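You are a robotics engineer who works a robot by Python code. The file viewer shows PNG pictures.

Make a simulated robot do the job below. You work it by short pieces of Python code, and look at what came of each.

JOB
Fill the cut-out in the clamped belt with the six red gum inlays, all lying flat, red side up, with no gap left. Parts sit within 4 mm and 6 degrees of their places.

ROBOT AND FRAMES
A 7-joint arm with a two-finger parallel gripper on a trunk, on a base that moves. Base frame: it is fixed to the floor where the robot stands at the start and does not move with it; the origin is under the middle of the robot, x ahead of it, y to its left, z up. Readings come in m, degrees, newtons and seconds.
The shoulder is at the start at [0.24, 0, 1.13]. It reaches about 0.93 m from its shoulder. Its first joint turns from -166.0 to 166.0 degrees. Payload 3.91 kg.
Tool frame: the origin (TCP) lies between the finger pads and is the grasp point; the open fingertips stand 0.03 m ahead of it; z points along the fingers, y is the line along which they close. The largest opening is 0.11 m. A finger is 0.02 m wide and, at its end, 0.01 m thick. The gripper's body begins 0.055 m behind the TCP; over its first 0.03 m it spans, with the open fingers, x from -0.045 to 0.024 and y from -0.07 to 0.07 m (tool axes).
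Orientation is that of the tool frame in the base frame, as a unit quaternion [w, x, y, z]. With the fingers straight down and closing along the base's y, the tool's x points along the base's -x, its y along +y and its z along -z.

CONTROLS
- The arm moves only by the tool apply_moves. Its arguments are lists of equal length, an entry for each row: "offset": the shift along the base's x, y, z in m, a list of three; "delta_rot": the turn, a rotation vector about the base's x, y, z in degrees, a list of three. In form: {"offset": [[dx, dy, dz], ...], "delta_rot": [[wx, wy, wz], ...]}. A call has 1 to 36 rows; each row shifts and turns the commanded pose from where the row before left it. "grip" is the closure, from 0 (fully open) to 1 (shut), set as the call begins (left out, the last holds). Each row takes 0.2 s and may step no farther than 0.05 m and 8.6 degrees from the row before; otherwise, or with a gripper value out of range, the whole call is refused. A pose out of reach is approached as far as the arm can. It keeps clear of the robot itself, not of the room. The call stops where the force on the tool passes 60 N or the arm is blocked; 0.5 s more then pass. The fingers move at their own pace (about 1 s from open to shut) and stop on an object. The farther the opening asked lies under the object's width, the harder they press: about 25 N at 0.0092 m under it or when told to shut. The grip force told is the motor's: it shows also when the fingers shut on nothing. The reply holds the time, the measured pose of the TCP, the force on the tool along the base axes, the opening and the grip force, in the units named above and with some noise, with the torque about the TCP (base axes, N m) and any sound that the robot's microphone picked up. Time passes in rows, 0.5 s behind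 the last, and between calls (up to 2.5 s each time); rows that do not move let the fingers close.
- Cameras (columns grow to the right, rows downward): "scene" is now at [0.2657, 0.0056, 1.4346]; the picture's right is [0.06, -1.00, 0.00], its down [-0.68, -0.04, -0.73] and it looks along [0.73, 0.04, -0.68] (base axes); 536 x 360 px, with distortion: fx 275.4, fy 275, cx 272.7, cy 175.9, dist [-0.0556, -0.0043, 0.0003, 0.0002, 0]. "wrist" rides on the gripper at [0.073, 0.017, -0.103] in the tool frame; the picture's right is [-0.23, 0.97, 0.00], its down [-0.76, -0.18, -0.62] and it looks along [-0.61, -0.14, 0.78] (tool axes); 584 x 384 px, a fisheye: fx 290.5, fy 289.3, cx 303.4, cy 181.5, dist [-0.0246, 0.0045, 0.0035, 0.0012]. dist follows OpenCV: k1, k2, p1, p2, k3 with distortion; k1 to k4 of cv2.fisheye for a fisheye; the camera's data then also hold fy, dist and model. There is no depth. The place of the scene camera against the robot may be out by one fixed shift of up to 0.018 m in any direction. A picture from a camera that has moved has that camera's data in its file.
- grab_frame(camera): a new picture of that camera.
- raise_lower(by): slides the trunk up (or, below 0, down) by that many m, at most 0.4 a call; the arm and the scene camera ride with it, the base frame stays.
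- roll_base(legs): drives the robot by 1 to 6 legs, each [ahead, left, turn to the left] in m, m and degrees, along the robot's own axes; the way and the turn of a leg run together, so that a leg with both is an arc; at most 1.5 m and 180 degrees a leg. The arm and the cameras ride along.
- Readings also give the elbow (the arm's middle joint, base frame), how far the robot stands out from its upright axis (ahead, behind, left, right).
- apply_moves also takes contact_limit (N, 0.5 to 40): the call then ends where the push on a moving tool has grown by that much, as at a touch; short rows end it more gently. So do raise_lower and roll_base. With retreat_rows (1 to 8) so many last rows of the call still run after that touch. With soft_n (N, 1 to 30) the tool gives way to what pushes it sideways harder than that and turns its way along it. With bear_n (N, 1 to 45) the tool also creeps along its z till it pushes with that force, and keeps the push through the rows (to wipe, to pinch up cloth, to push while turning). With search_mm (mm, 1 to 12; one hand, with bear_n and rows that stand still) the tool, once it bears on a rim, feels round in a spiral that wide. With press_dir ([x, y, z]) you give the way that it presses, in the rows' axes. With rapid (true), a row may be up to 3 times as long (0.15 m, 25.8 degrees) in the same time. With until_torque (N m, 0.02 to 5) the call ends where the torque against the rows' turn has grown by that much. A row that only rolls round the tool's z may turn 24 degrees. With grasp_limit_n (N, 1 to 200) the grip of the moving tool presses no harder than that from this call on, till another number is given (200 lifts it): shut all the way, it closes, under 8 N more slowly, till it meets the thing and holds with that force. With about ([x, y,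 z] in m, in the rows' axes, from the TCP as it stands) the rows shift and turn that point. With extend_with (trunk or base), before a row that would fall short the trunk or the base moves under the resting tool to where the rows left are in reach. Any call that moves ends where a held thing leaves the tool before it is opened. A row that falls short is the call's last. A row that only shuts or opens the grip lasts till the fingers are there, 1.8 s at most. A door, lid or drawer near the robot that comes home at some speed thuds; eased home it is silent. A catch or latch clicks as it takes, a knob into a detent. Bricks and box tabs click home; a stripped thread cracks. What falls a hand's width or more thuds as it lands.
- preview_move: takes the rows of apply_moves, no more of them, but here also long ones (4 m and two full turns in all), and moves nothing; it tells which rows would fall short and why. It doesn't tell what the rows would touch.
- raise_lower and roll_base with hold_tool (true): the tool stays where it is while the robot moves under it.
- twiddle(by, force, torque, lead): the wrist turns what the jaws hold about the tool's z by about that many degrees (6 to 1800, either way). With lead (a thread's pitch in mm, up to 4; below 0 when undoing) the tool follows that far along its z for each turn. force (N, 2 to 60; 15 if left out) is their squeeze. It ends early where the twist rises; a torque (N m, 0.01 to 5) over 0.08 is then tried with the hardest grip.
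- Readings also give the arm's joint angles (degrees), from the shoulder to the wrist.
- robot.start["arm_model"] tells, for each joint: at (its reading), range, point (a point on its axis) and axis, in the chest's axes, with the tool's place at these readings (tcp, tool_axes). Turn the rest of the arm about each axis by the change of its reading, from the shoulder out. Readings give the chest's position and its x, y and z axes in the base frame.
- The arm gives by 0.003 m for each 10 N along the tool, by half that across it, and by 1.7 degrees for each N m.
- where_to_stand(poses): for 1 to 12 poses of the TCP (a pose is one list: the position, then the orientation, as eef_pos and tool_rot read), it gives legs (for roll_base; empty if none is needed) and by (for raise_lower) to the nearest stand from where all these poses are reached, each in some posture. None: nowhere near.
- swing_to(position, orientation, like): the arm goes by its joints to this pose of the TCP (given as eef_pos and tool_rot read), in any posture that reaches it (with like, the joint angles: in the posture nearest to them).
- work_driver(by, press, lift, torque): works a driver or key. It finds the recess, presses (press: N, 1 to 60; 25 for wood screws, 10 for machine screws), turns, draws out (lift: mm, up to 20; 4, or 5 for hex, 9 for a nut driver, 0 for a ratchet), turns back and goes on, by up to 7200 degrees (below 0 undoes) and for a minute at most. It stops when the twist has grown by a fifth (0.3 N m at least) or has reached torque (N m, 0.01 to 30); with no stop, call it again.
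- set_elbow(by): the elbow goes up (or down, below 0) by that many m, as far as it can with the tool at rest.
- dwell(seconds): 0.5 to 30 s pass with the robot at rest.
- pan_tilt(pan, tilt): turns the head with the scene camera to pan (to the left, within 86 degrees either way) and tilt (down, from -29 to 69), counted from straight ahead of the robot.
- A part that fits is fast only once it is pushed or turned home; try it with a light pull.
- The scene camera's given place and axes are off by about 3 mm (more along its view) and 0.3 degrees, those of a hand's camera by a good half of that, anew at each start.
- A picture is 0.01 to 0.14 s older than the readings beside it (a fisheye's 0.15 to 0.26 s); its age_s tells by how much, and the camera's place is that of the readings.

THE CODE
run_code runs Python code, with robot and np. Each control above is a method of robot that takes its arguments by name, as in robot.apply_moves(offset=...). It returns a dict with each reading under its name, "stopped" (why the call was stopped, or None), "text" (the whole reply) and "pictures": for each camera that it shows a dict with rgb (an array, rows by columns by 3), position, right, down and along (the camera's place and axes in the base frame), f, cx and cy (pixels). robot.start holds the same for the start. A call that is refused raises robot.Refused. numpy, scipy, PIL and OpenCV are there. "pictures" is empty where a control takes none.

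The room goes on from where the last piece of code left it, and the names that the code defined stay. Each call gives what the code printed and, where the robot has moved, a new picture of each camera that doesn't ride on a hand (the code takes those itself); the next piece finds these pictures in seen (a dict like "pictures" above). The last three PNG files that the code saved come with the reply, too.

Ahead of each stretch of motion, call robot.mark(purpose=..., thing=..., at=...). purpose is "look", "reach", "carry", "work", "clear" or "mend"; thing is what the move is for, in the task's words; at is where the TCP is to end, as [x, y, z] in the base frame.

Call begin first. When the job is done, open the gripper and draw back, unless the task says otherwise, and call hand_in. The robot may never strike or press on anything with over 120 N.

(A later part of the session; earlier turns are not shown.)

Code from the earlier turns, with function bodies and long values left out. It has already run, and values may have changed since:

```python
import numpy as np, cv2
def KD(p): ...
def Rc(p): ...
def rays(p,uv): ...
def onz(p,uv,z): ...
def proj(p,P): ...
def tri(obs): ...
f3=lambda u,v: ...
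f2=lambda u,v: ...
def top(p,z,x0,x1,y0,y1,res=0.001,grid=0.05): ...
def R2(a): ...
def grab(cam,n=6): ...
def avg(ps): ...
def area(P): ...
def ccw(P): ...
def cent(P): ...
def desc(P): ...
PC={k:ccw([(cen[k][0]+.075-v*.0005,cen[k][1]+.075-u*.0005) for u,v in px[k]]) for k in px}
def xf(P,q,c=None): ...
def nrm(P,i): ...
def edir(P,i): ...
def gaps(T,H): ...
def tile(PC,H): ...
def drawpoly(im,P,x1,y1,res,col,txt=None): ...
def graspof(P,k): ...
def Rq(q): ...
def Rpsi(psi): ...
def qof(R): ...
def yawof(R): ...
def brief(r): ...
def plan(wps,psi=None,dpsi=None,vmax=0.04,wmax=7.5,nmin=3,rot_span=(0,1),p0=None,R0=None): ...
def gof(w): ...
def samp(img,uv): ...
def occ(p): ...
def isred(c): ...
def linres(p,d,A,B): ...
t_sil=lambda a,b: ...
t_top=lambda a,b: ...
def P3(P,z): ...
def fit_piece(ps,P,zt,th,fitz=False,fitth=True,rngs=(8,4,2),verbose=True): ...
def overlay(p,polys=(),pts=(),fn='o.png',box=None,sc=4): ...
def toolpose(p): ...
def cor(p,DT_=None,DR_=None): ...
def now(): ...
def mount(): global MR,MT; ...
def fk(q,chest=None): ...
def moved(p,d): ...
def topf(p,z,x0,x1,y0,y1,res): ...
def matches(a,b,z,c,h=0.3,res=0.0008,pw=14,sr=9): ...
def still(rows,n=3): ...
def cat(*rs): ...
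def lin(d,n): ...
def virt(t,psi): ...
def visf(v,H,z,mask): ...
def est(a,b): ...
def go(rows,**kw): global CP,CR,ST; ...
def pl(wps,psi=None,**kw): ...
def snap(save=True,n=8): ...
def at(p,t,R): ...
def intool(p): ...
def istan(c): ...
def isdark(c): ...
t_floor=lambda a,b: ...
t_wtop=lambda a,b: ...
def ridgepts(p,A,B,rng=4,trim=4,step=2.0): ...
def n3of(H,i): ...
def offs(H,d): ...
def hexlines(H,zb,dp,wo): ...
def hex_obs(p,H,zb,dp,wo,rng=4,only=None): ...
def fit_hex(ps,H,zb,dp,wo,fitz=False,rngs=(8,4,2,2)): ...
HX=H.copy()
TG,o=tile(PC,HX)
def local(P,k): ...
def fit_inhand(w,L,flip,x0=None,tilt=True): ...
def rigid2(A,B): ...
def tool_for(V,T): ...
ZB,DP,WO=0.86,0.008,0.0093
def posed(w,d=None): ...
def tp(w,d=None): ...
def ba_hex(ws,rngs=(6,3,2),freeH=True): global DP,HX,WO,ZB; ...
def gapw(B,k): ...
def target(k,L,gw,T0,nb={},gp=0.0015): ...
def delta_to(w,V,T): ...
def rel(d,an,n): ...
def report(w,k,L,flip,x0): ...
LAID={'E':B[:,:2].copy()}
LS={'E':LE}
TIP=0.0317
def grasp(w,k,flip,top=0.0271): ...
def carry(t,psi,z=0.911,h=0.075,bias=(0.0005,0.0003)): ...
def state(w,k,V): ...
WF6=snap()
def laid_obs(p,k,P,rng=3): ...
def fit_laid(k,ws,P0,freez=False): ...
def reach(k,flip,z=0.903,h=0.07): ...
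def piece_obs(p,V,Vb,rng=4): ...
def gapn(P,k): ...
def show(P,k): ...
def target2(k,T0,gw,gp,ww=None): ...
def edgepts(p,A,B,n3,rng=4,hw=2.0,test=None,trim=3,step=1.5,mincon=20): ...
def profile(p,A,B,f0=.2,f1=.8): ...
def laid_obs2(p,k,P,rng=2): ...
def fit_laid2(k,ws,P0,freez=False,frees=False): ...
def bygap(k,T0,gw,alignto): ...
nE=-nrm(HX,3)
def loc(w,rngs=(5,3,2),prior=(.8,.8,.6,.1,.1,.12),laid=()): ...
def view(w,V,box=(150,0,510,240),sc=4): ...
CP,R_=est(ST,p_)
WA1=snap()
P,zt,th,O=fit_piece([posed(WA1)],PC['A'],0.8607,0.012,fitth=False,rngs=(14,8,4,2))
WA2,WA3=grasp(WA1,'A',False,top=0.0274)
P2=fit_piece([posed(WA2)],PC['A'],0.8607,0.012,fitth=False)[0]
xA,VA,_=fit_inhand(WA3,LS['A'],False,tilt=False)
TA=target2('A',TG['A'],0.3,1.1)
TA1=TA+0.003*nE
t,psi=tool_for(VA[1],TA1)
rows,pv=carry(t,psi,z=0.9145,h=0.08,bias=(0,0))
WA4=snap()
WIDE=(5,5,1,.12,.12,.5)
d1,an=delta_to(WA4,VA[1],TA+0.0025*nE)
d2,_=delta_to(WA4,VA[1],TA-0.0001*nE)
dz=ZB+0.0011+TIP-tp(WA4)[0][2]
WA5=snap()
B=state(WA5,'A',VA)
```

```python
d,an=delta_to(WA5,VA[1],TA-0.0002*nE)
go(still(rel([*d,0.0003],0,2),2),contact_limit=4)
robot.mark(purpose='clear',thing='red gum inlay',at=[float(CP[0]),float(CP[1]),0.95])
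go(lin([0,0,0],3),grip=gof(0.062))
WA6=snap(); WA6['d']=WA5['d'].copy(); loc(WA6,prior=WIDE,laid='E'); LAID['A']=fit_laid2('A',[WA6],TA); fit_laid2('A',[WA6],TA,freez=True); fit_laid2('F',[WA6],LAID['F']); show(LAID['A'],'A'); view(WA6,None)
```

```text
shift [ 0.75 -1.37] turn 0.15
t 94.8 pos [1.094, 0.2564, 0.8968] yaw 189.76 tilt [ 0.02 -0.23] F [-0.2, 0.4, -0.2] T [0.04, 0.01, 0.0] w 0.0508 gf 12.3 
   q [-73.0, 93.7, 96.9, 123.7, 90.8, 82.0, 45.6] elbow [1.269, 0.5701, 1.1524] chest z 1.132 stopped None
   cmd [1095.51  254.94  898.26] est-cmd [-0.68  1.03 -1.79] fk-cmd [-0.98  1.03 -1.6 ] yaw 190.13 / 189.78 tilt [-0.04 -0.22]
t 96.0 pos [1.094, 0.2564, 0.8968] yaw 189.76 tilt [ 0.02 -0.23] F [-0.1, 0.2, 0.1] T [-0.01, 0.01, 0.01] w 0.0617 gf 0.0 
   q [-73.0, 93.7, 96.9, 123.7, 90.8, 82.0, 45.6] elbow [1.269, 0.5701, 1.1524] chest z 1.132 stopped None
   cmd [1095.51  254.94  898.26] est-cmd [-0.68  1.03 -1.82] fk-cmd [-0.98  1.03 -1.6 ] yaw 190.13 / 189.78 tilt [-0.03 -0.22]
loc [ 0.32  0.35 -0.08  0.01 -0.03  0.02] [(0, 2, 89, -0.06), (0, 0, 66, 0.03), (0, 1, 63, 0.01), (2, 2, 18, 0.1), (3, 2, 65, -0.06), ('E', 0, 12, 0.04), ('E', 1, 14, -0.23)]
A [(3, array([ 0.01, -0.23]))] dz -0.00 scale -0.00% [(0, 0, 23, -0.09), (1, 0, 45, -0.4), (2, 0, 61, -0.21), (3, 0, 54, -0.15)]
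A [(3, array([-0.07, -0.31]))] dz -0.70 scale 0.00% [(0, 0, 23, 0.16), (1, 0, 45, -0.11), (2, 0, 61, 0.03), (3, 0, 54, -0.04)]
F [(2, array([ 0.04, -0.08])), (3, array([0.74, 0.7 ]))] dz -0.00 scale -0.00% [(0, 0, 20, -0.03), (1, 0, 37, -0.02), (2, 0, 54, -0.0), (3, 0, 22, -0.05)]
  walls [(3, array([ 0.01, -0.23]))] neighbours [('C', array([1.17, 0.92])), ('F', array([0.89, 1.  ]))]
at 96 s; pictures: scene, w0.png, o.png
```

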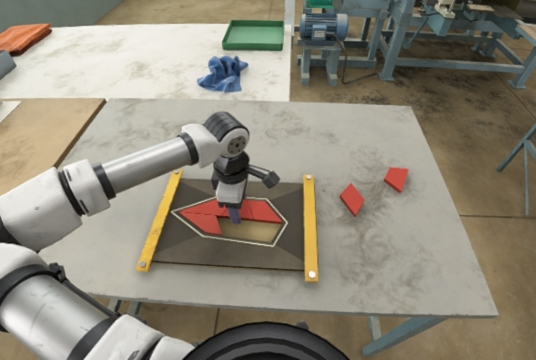

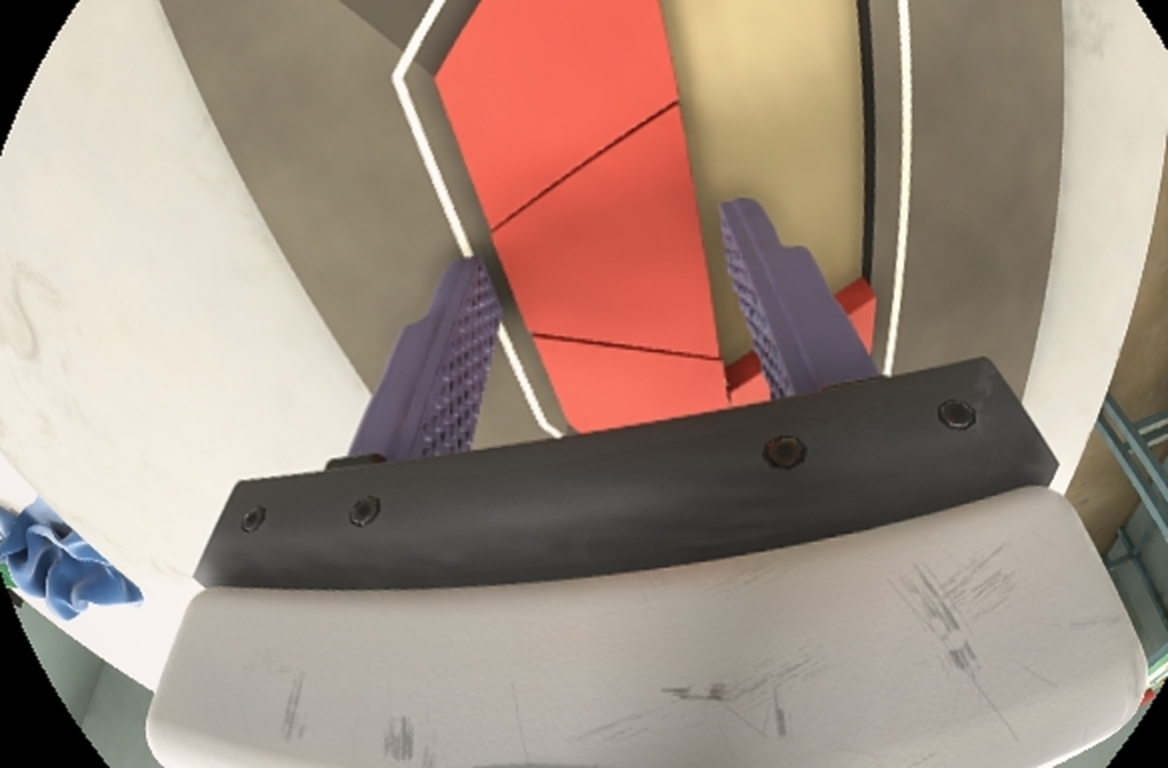

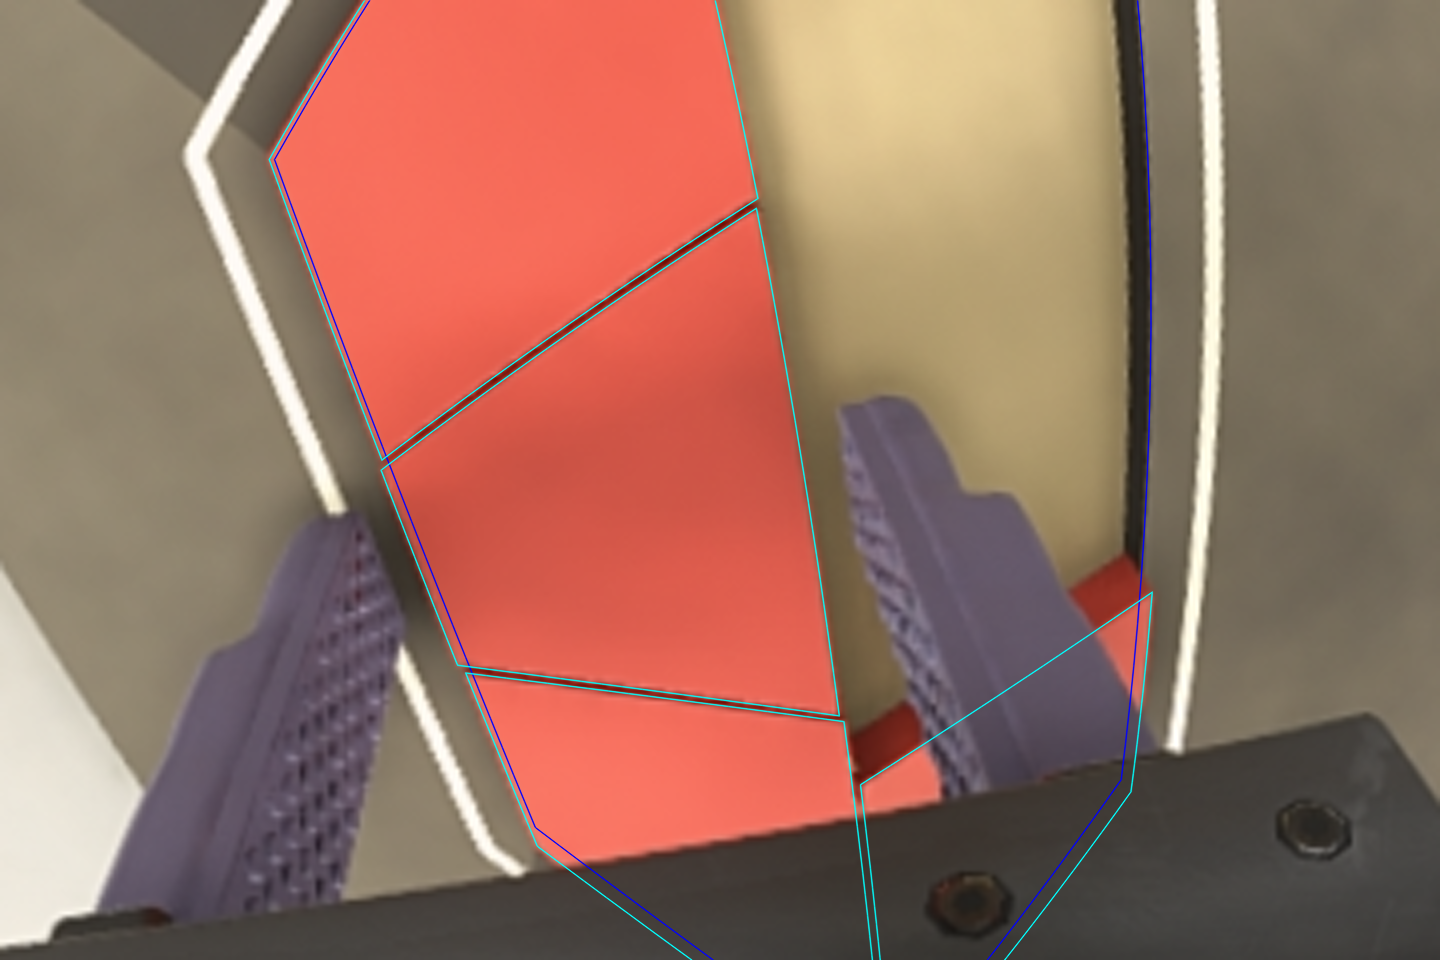

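```python
LS['A']=LS['A']*0.996; LAID['A']=fit_laid2('A',[WA6],TA); LAID['F']=fit_laid2('F',[WA6,WF6],LAID['F'])
WB1=reach('B',True)
P,zt,th,O=fit_piece([posed(WB1)],PC['B'],0.8607,0.012,fitth=False,rngs=(12,8,4,2)); print(graspof(P,'B'))
```

```text
A [(3, array([ 0.13, -0.12]))] dz -0.00 scale -0.00% [(0, 0, 23, 0.13), (1, 0, 44, -0.17), (2, 0, 61, -0.02), (3, 0, 53, -0.08)]
F [(2, array([ 0.12, -0.03])), (3, array([0.73, 0.67]))] dz 0.00 scale -0.00% [(0, 0, 20, 0.05), (1, 0, 37, -0.07), (2, 0, 54, -0.14), (3, 0, 22, -0.04), (1, 0, 29, -0.0), (2, 0, 45, 0.32), (3, 0, 61, -0.02)]
23 every row is in reach
t 100.7 pos [0.8378, 0.1475, 0.9013] yaw 310.10 tilt [0.35 0.21] F [-0.2, 0.1, -0.1] T [0.0, 0.03, 0.03] w 0.0758 gf 0.1 
   q [-28.9, 98.8, 99.8, 109.8, 85.0, 78.2, -103.8] elbow [1.1359, 0.3366, 1.1756] chest z 1.1284 stopped None
   cmd [836.68 146.74 903.  ] est-cmd [ 1.69  1.61 -2.66] fk-cmd [ 0.85  1.23 -3.12] yaw 310.29 / 310.11 tilt [0.34 0.16]
L [52.9 61.  52.7 66.5] ang [ 60.6 121.7  64.9 112.8] area 2992 zt 860.70 th 12.00 rms 0.120 [(0, 0, 49), (1, 0, 66), (2, 1, 58), (3, 0, 62)]
{'p': array([0.83556547, 0.14659762]), 'a': np.float64(130.10093489055478), 'w': np.float64(0.046898416059859005), 'ov': np.float64(0.03961543295848052), 'off': np.float64(0.0)}
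at 101 s; pictures: scene, w0.png
```

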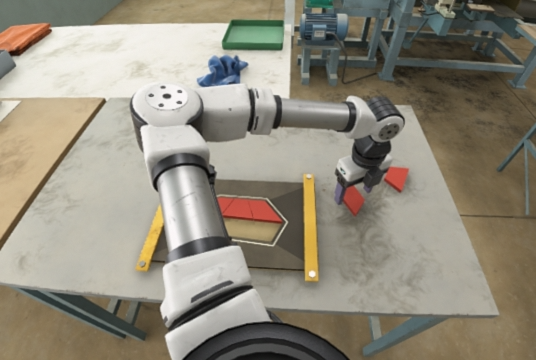

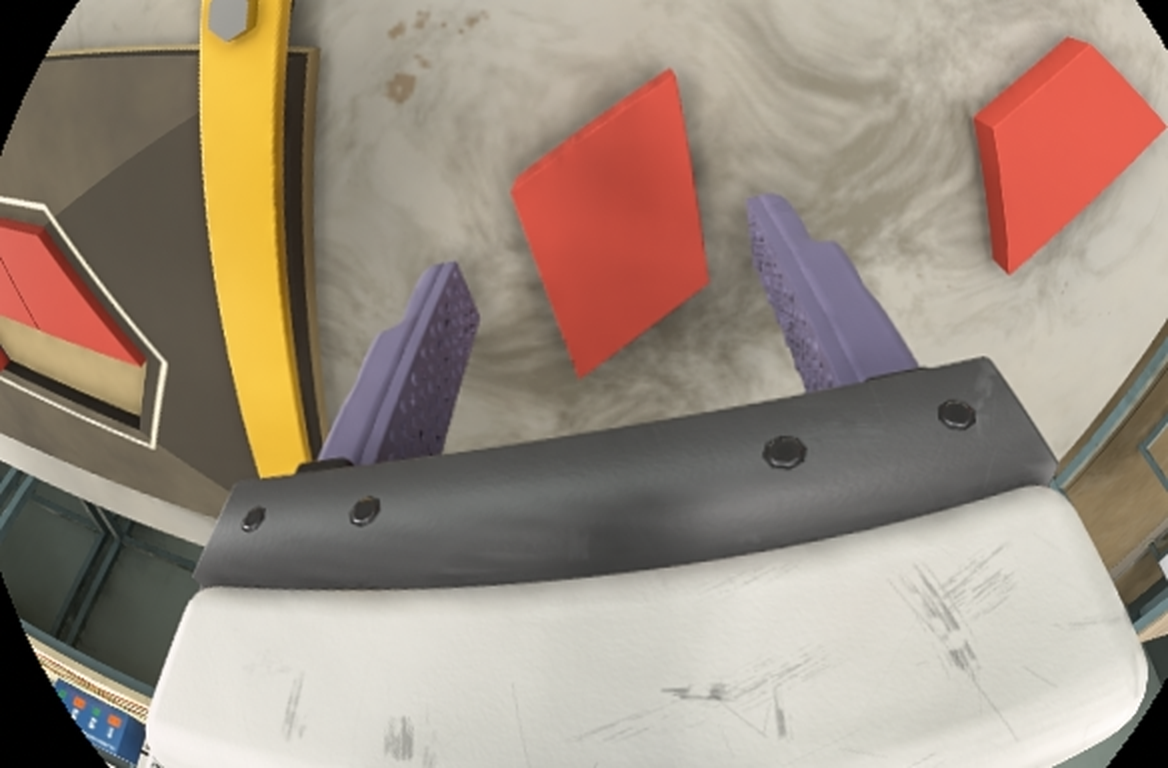

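```python
PC['B']=P
PC['D']=fit_piece([posed(WB1)],PC['D'],0.8607,0.012,fitth=False,rngs=(10,6,4,2))[0]; print(graspof(PC['D'],'D'))
WB2,WB3=grasp(WB1,'B',True,top=0.0275)
P2=fit_piece([posed(WB2)],PC['B'],0.8607,0.012,fitth=False)[0]; print(graspof(P2,'B'))
LS['B']=(local(PC['B'],'B')+local(P2,'B'))/2
fit_inhand(WB2,LS['B'],True,tilt=False); xB,VB,_=fit_inhand(WB3,LS['B'],True,tilt=False); fit_inhand(WB3,LS['B'],True)
for ww in (WB1,WB2,WB3): print(ww['est'][0])
TB=target2('B',TG['B'],0.7,{'E':0.5,'A':0.8,'C':0.8},ww={'C':0.3})
```

```text
L [88.8 52.4 47.6 54. ] ang [ 67.4  67.  114.9 110.7] area 3342 zt 860.70 th 12.00 rms 0.063 [(0, 0, 66), (1, 0, 31), (2, 1, 37), (3, 1, 43)]
{'p': array([0.72879712, 0.04174692]), 'a': np.float64(255.00037290652187), 'w': np.float64(0.04903938470658231), 'ov': np.float64(0.04758012606027345), 'off': np.float64(0.0)}
to grasp [ -2.8  -1.8 -12.8] -0.01
t 101.8 pos [0.8347, 0.1462, 0.8877] yaw 310.10 tilt [0.35 0.21] F [-0.5, -1.0, -0.6] T [-0.02, -0.01, 0.0] w 0.0758 gf 0.2 
   q [-28.1, 97.8, 101.1, 109.1, 86.1, 77.4, -104.0] elbow [1.1315, 0.3318, 1.1736] chest z 1.1284 stopped None
   cmd [833.87 144.99 890.16] est-cmd [ 1.49  1.7  -2.2 ] fk-cmd [ 1.02  1.34 -3.29] yaw 310.28 / 310.11 tilt [0.34 0.19]
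t 105.0 pos [0.8347, 0.1462, 0.8878] yaw 310.10 tilt [0.35 0.21] F [0.5, -0.7, 0.5] T [0.02, 0.0, 0.01] w 0.0466 gf 11.3 
   q [-28.1, 97.9, 101.1, 109.0, 86.1, 77.4, -104.0] elbow [1.1315, 0.3318, 1.1736] chest z 1.1284 stopped None
   cmd [833.87 144.99 890.16] est-cmd [ 1.71  1.37 -1.95] fk-cmd [ 1.64  0.42 -2.73] yaw 310.28 / 310.14 tilt [0.37 0.17]
L [52.7 60.6 52.4 66.2] ang [ 60.6 121.7  65.  112.7] area 2958 zt 860.70 th 12.00 rms 0.128 [(0, 0, 52), (1, 0, 70), (2, 1, 63), (3, 0, 65)]
{'p': array([0.83619264, 0.14637744]), 'a': np.float64(130.13960092302878), 'w': np.float64(0.046641362750338144), 'ov': np.float64(0.03939923514025101), 'off': np.float64(0.0)}
inhand [ 0.5  -0.29 -0.   27.71 -0.   -0.  ] rms 0.137 [(0, 0, 52), (1, 0, 70), (2, 1, 63), (3, 0, 65)]
inhand [ 0.09  0.31  0.22 27.04 -0.   -0.  ] rms 0.104 [(0, 0, 52), (1, 0, 36), (2, 1, 63), (3, 0, 41)]
inhand [ 0.16  0.29  0.21 27.   -0.51 -0.16] rms 0.089 [(0, 0, 52), (1, 0, 36), (2, 1, 63), (3, 0, 41)]
[0.83837716 0.14835455 0.90034021]
[0.83536156 0.14668922 0.8879615 ]
[0.83558587 0.14635619 0.88821258]
  walls [(0, array([0.93, 0.73]))] neighbours [('E', array([0.58, 0.41])), ('A', array([0.81, 1.11])), ('C', array([0.46, 0.48]))]
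at 105 s; pictures: scene, w0.png
```

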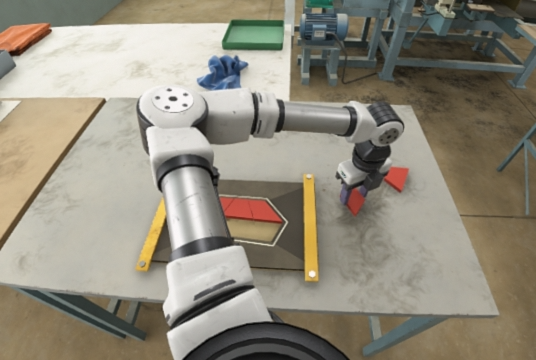

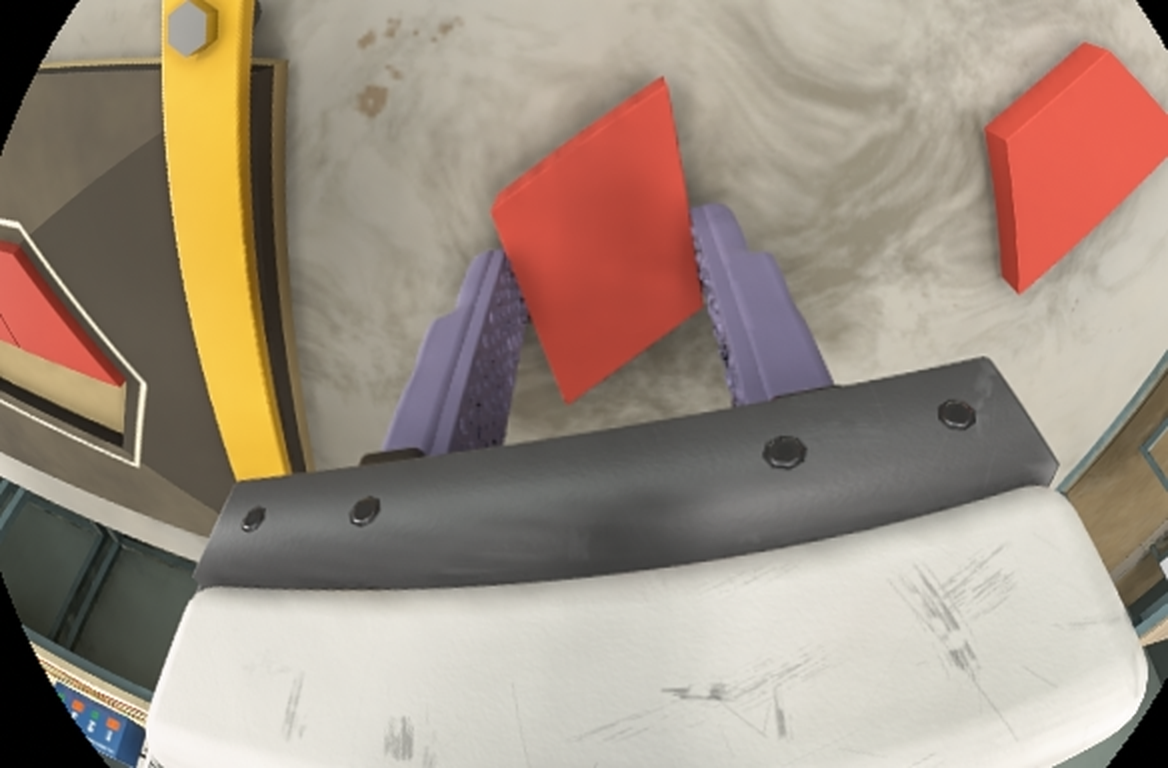

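```python
uL=np.array([np.cos(edir(HX,0)),np.sin(edir(HX,0))])   # along the wall, toward the blunt end
nL=nrm(HX,0)
t,psi=tool_for(VB[1],TB+0.003*uL+0.001*nL); print(t,psi)
rows,pv=carry(t,psi,z=0.9155,h=0.08,bias=(0.001,-0.0005))
assert 'every row is in reach' in pv
robot.mark(purpose='carry',thing='red gum inlay',at=[*map(float,tool_for(VB[1],TB)[0]),0.901])
go(rows); WB4=snap()
MID=(1.2,1.2,.8,.12,.12,.25)
loc(WB4,rngs=(8,4,2),prior=MID,laid='F')
B=state(WB4,'B',VB); show(B,'B'); view(WB4,VB)
```

```text
[1.09056697 0.30723676] 188.75998793015333
26 every row is in reach
t 110.3 pos [1.0895, 0.308, 0.915] yaw 188.60 tilt [-0.22 -0.13] F [-0.2, -0.4, -0.2] T [0.0, -0.02, 0.0] w 0.0466 gf 12.3 
   q [-81.0, 94.7, 93.8, 132.8, 89.0, 83.7, 45.7] elbow [1.2704, 0.6194, 1.1587] chest z 1.1285 stopped None
   cmd [1089.57  307.74  915.5 ] est-cmd [-0.09  0.4  -1.46] fk-cmd [-0.06  1.27 -1.87] yaw 188.76 / 188.65 tilt [-0.28 -0.17]
loc [ 0.52  0.66  0.22 -0.13 -0.01 -0.17] [(0, 2, 42, 0.09), (0, 1, 16, -0.2), (2, 2, 31, -0.04), (3, 2, 68, -0.06), ('F', 0, 33, 0.0), ('F', 1, 29, 0.13), ('F', 2, 40, -0.06), ('F', 3, 29, -0.03)]
[(0, array([-1.42, -1.92]))] bottom over belt [10.67 10.61 10.94 11.04] tips over belt 18.15
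  walls [(0, array([-1.42, -1.92]))] neighbours [('E', array([2.55, 2.14])), ('A', array([3.47, 3.51])), ('C', array([2.86, 2.82]))]
at 110 s; pictures: scene, w0.png, o.png
```

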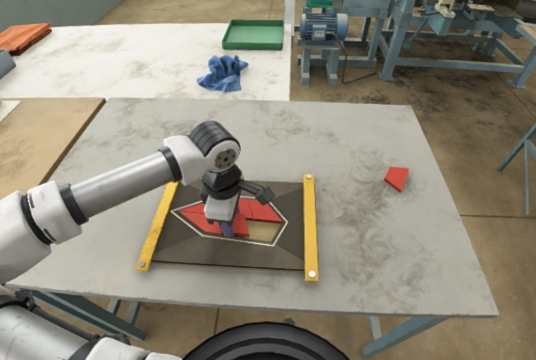

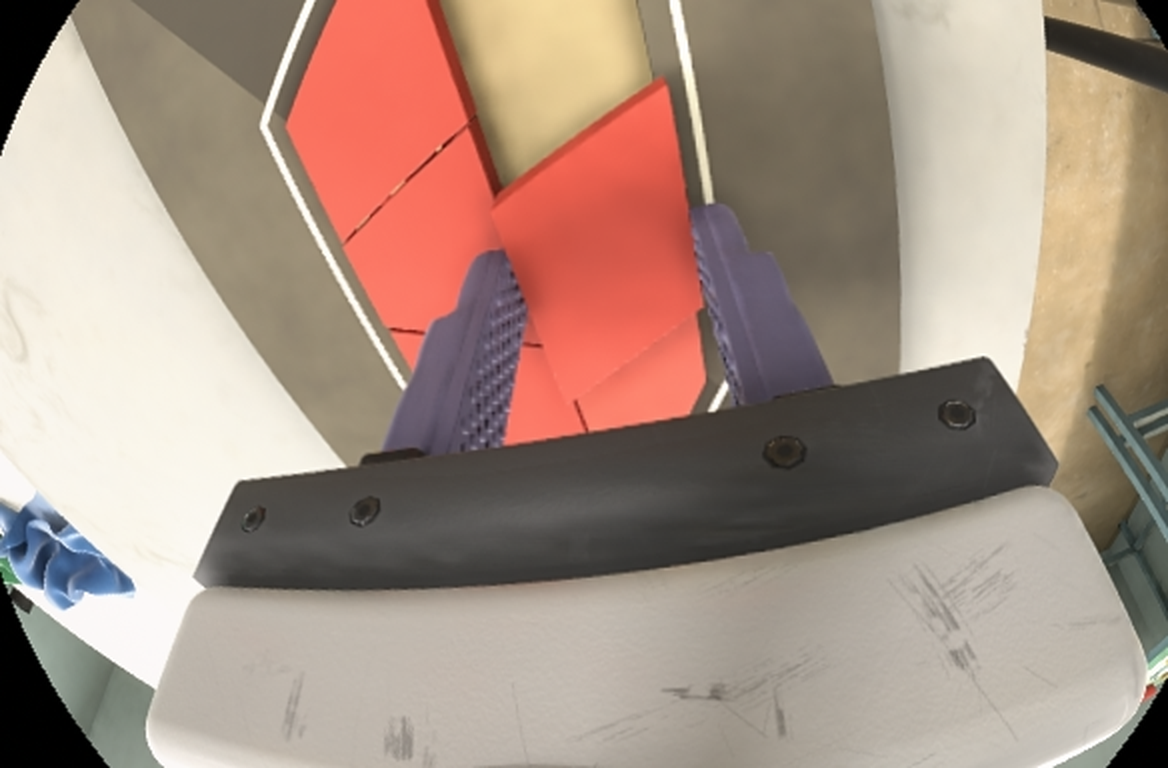

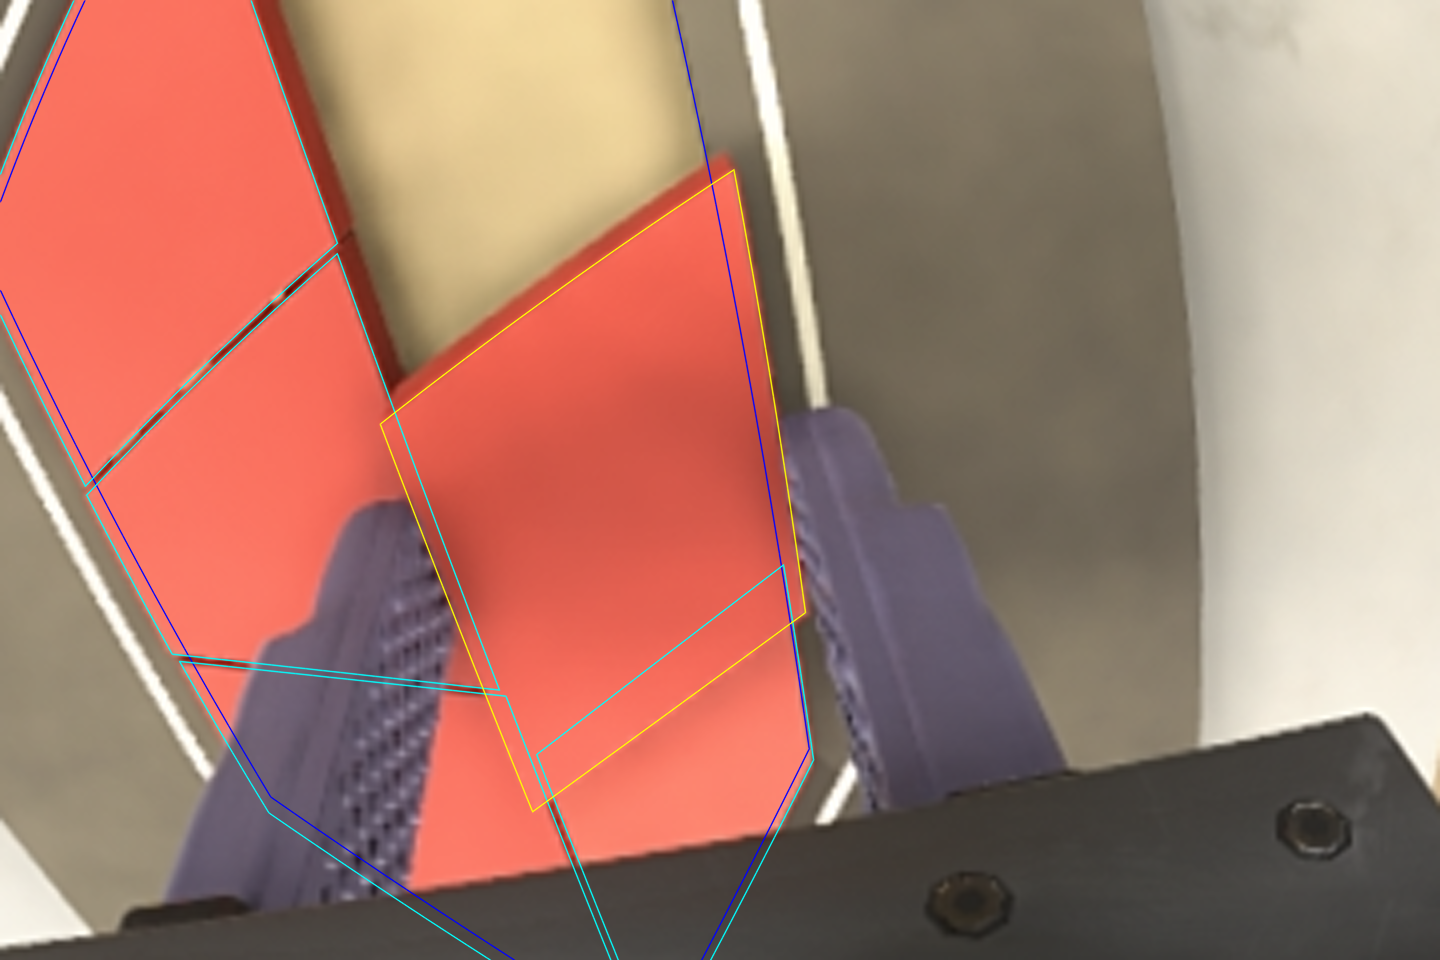

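```python
d,an=delta_to(WB4,VB[1],TB+0.002*uL-0.0002*nL); d1=d+0.0012*nL
go(still(cat(rel([*d1,-0.004],an,1),rel([0,0,-0.0036],0,2),rel([*(d-d1),-0.0012],0,2)),3),contact_limit=4)
WB5=snap(); loc(WB5,prior=MID,laid='F'); B=state(WB5,'B',VB); show(B,'B')
```

```text
shift [ 1.91 -2.41] turn 0.28
t 112.1 pos [1.0912, 0.3062, 0.9052] yaw 188.60 tilt [-0.21 -0.25] F [0.4, 0.7, -0.7] T [-0.01, 0.0, 0.03] w 0.0466 gf 12.2 
   q [-80.7, 94.1, 95.2, 132.1, 90.3, 83.1, 46.0] elbow [1.2703, 0.6184, 1.1511] chest z 1.1285 stopped None
   cmd [1091.48  305.33  906.7 ] est-cmd [ 0.26  0.56 -1.91] fk-cmd [ 0.66  1.3  -2.41] yaw 189.04 / 188.68 tilt [-0.23 -0.24]
loc [ 0.27  0.21  0.41 -0.09  0.   -0.12] [(0, 2, 42, 0.08), (0, 1, 16, -0.21), (2, 2, 31, -0.04), (3, 2, 70, -0.05), ('F', 0, 33, -0.0), ('F', 1, 31, 0.15), ('F', 2, 43, -0.09), ('F', 3, 29, -0.04)]
[(0, array([1.52, 1.11]))] bottom over belt [1.65 1.55 1.83 1.98] tips over belt 9.09
  walls [(0, array([1.52, 1.11]))] neighbours [('E', array([2.63, 2.27])), ('A', array([0.42, 0.54])), ('C', array([-0.11, -0.14]))]
at 112 s; pictures: scene, w0.png
```

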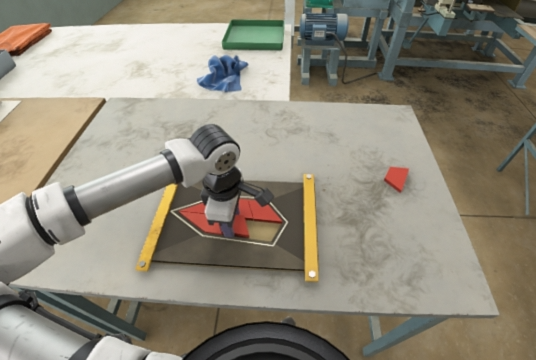

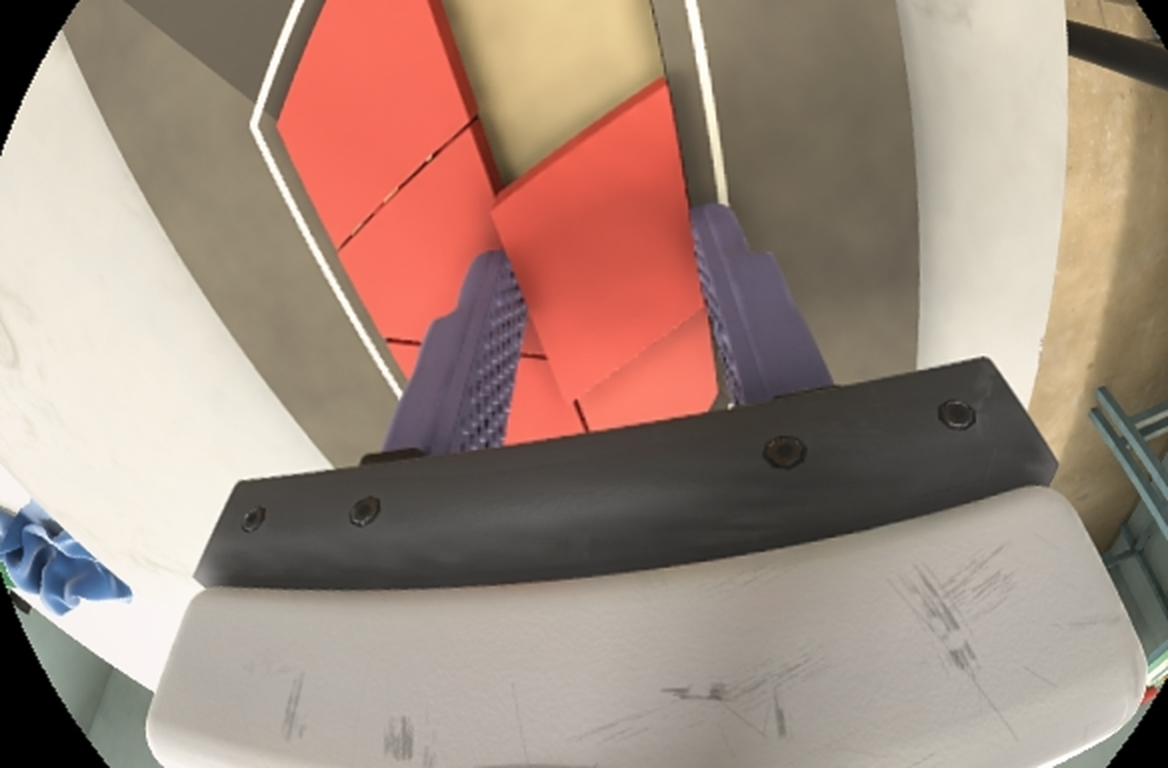

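```python
d,an=delta_to(WB5,VB[1],TB-0.0004*uL); lat=(d@nL)*nL
go(still(cat(rel([*(lat*.6),-0.001],an*.6,1),rel([0,0,-0.0022],0,2),rel([*(d-lat*.6),-0.001],0,2)),3),contact_limit=4)
WB6=snap(); loc(WB6,prior=MID,laid='F'); B=state(WB6,'B',VB); show(B,'B')
```

```text
shift [2.22 0.82] turn 0.20
t 113.9 pos [1.0925, 0.3075, 0.9013] yaw 188.72 tilt [-0.44 -0.26] F [-1.2, -0.5, 0.8] T [-0.04, 0.02, 0.01] w 0.0466 gf 11.2 
   q [-80.9, 93.8, 95.8, 131.9, 90.8, 82.7, 46.3] elbow [1.2718, 0.6205, 1.1476] chest z 1.1285 stopped None
   cmd [1093.69  306.15  902.5 ] est-cmd [-0.45  0.58 -1.83] fk-cmd [-0.03  0.58 -2.36] yaw 189.16 / 188.73 tilt [-0.41 -0.27]
loc [ 0.87 -0.31  0.18 -0.15 -0.05 -0.2 ] [(0, 2, 43, 0.07), (0, 1, 16, -0.1), (2, 2, 30, -0.05), (3, 2, 72, -0.05), ('F', 0, 32, -0.03), ('F', 1, 32, 0.17), ('F', 2, 44, -0.06), ('F', 3, 27, -0.02)]
[(0, array([1.53, 1.09]))] bottom over belt [-2.78 -2.87 -2.44 -2.29] tips over belt 4.74
  walls [(0, array([1.53, 1.09]))] neighbours [('E', array([0.92, 0.53])), ('A', array([0.37, 0.46])), ('C', array([-0.2 , -0.24]))]
at 114 s; pictures: scene, w0.png
```

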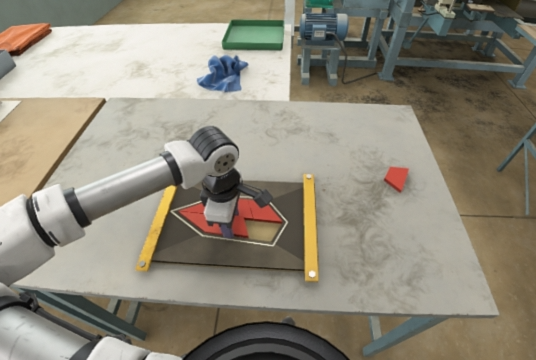

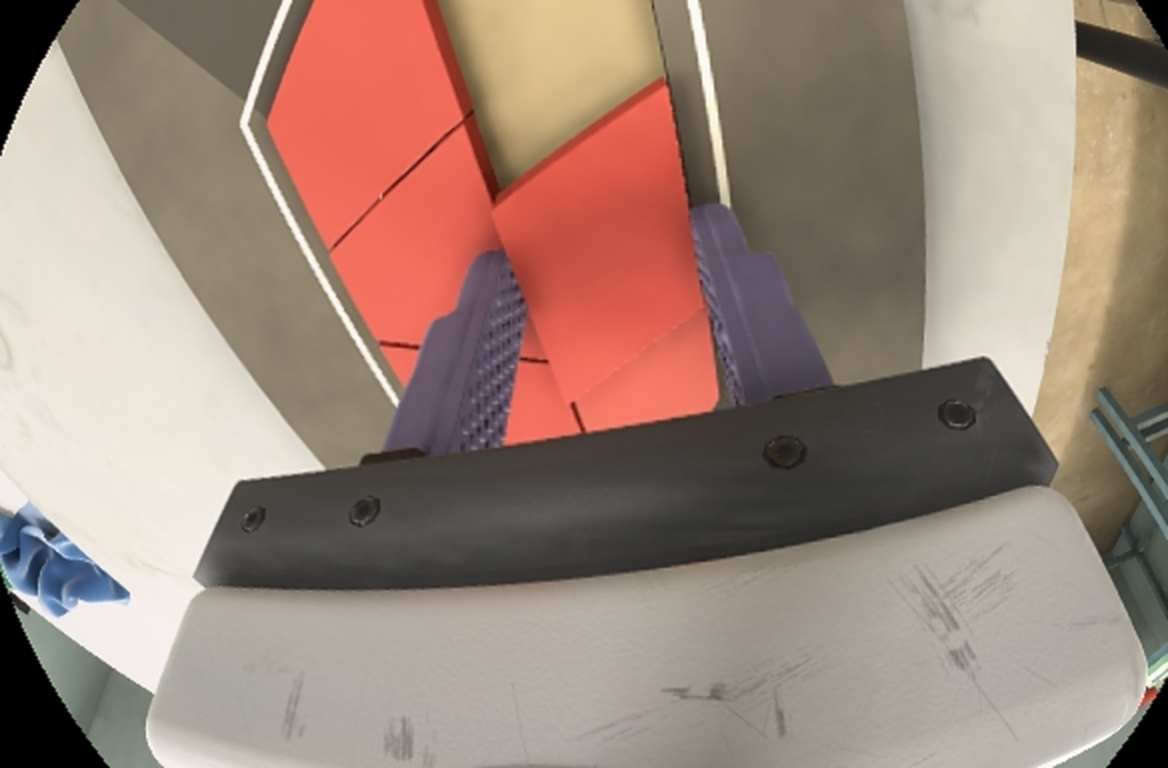

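```python
robot.mark(purpose='clear',thing='red gum inlay',at=[float(CP[0]),float(CP[1]),0.95])
go(lin([0,0,0],4),grip=gof(0.058))
WB7=snap(); loc(WB7,prior=MID,laid='F'); LAID['B']=fit_laid2('B',[WB7],B[:,:2]); fit_laid2('B',[WB7],LAID['B'],freez=True); show(LAID['B'],'B'); view(WB7,None)
LS['D']=local(PC['D'],'D'); TD=target2('D',TG['D'],0.8,0.8)
```

```text
t 115.3 pos [1.093, 0.3069, 0.9015] yaw 188.72 tilt [-0.44 -0.26] F [-0.7, -0.1, 0.7] T [0.03, 0.01, 0.0] w 0.0584 gf 0.0 
   q [-81.0, 93.8, 95.8, 131.9, 90.8, 82.7, 46.5] elbow [1.2725, 0.6205, 1.1485] chest z 1.1285 stopped None
   cmd [1093.69  306.15  902.5 ] est-cmd [ 0.53  0.24 -1.52] fk-cmd [ 0.62  0.91 -2.37] yaw 189.16 / 188.69 tilt [-0.38 -0.27]
loc [ 0.72  0.34 -0.06 -0.13 -0.13 -0.08] [(0, 2, 51, 0.06), (0, 1, 14, -0.18), (2, 2, 29, -0.07), (3, 2, 68, -0.07), ('F', 0, 31, 0.02), ('F', 1, 32, 0.18), ('F', 2, 44, -0.08), ('F', 3, 26, -0.01)]
B [(0, array([1.24, 1.05]))] dz 0.00 scale 0.00% [(0, 0, 22, -0.01), (1, 0, 51, -0.01), (2, 0, 49, -0.05), (3, 0, 32, 0.04), (2, 1, 45, 0.05)]
B [(0, array([1.24, 1.04]))] dz 0.08 scale -0.00% [(0, 0, 22, -0.05), (1, 0, 51, -0.03), (2, 0, 49, -0.04), (3, 0, 31, -0.0), (2, 1, 45, 0.03)]
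  walls [(0, array([1.24, 1.05]))] neighbours [('E', array([0.45, 0.28])), ('A', array([0.49, 0.78])), ('C', array([0.13, 0.15]))]
  walls [(0, array([0.67, 0.66])), (1, array([1.29, 0.9 ]))] neighbours [('B', array([1.08, 1.12])), ('F', array([0.79, 0.52])), ('A', array([1.02, 1.06]))]
at 115 s; pictures: scene, w0.png, o.png
```

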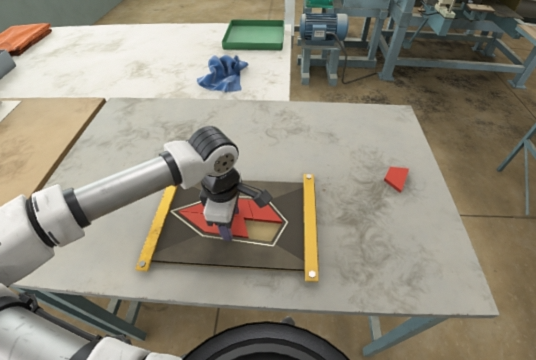

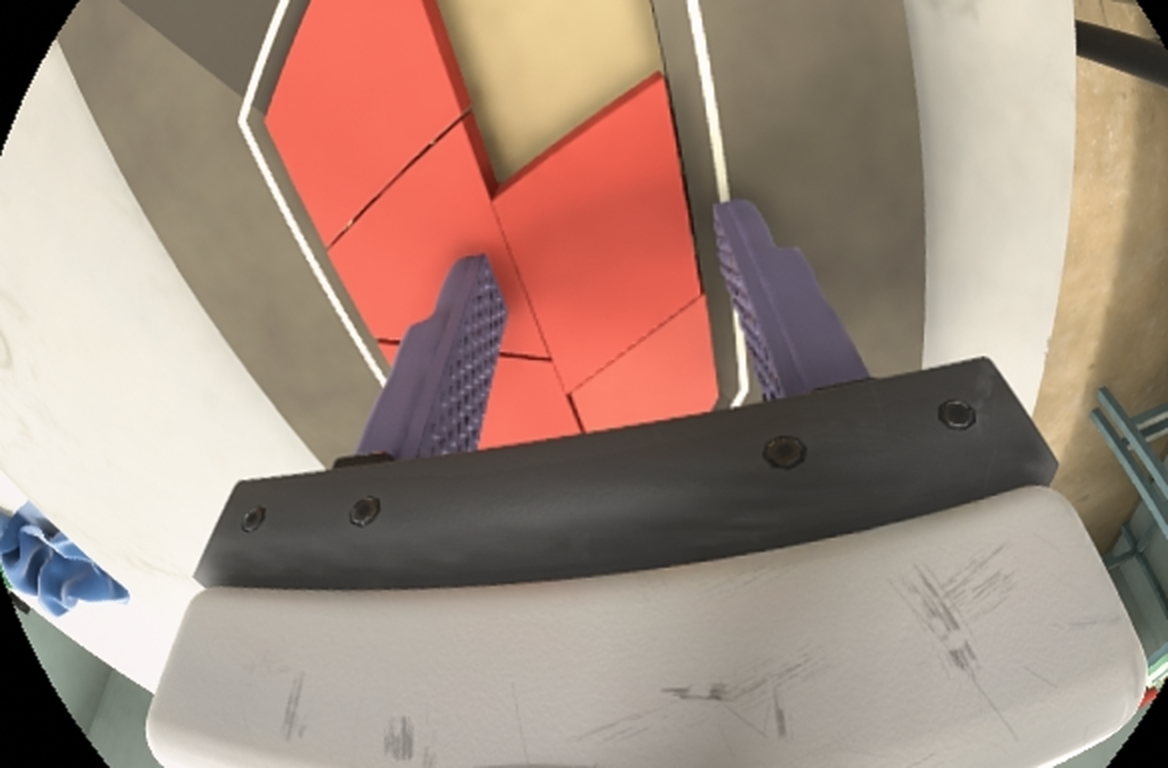

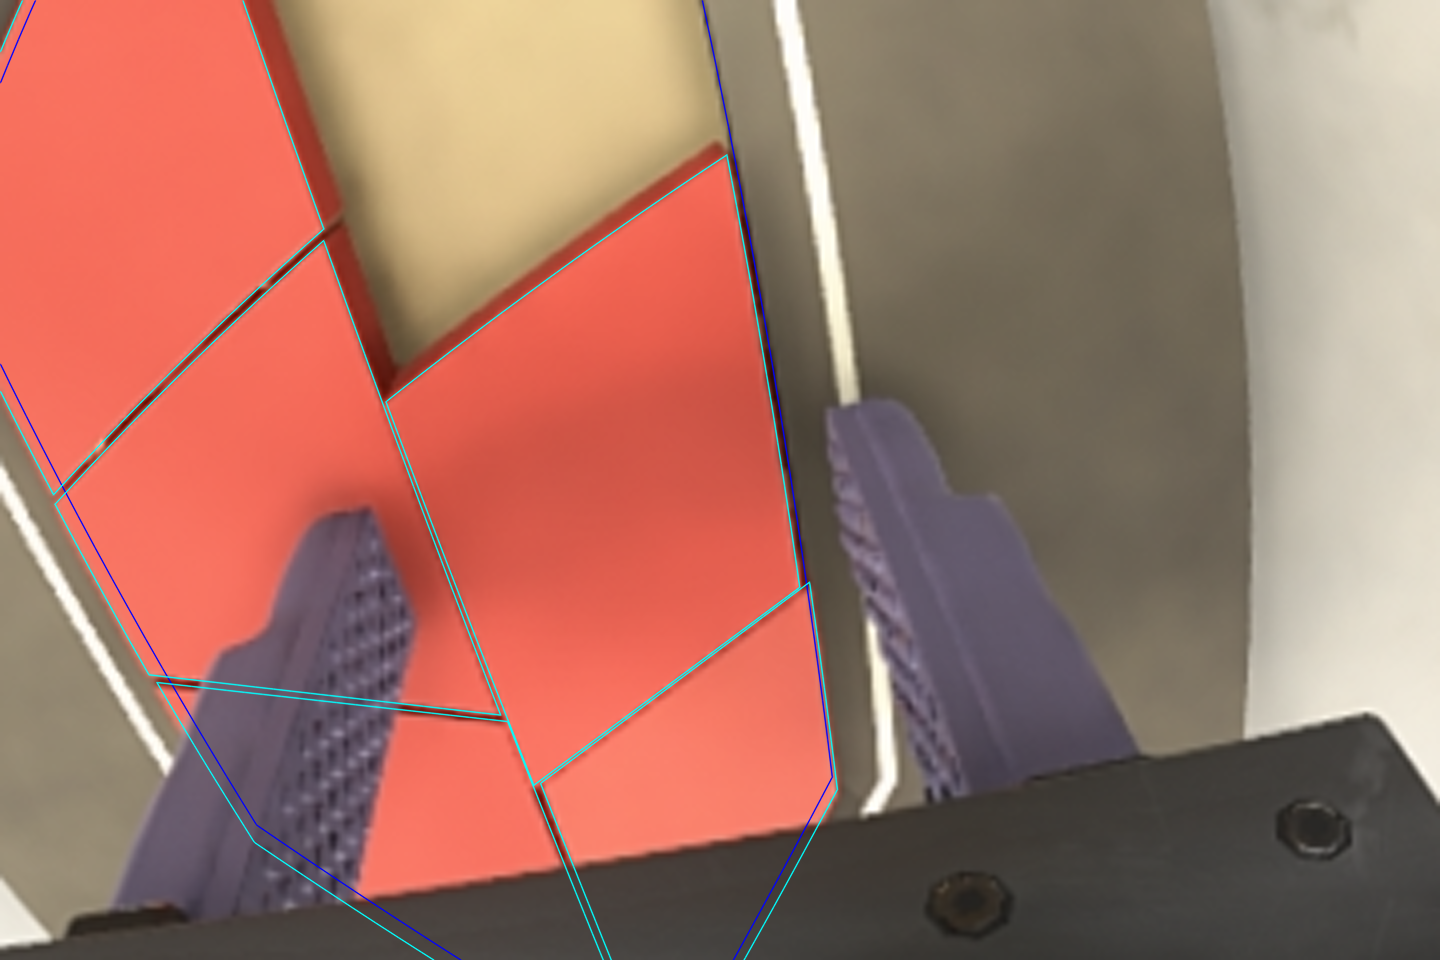

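```python
WD1=reach('D',True)
P,zt,th,O=fit_piece([posed(WD1)],PC['D'],0.8607,0.012,fitth=False,rngs=(12,8,4,2)); print(graspof(P,'D'))
```

```text
22 every row is in reach
t 119.8 pos [0.7277, 0.0431, 0.9013] yaw 74.89 tilt [-0.07  0.09] F [0.0, 0.7, -0.2] T [0.01, 0.03, -0.03] w 0.0762 gf 0.0 
   q [-6.3, 90.5, 94.0, 79.6, 88.6, 86.1, 137.8] elbow [1.0155, 0.2681, 1.1309] chest z 1.1286 stopped None
   cmd [728.8   41.75 903.  ] est-cmd [-0.59  1.72 -1.66] fk-cmd [ 0.78  1.6  -2.22] yaw 75.00 / 74.89 tilt [-0.14  0.1 ]
L [88.3 52.6 47.3 54.4] ang [ 67.7  67.2 115.  110.1] area 3349 zt 860.70 th 12.00 rms 0.083 [(0, 0, 87), (1, 0, 49), (2, 0, 46), (3, 1, 61)]
{'p': array([0.72844556, 0.04043762]), 'a': np.float64(255.0947692468061), 'w': np.float64(0.04943780522752517), 'ov': np.float64(0.04726221750389564), 'off': np.float64(0.0)}
at 120 s; pictures: scene, w0.png
```

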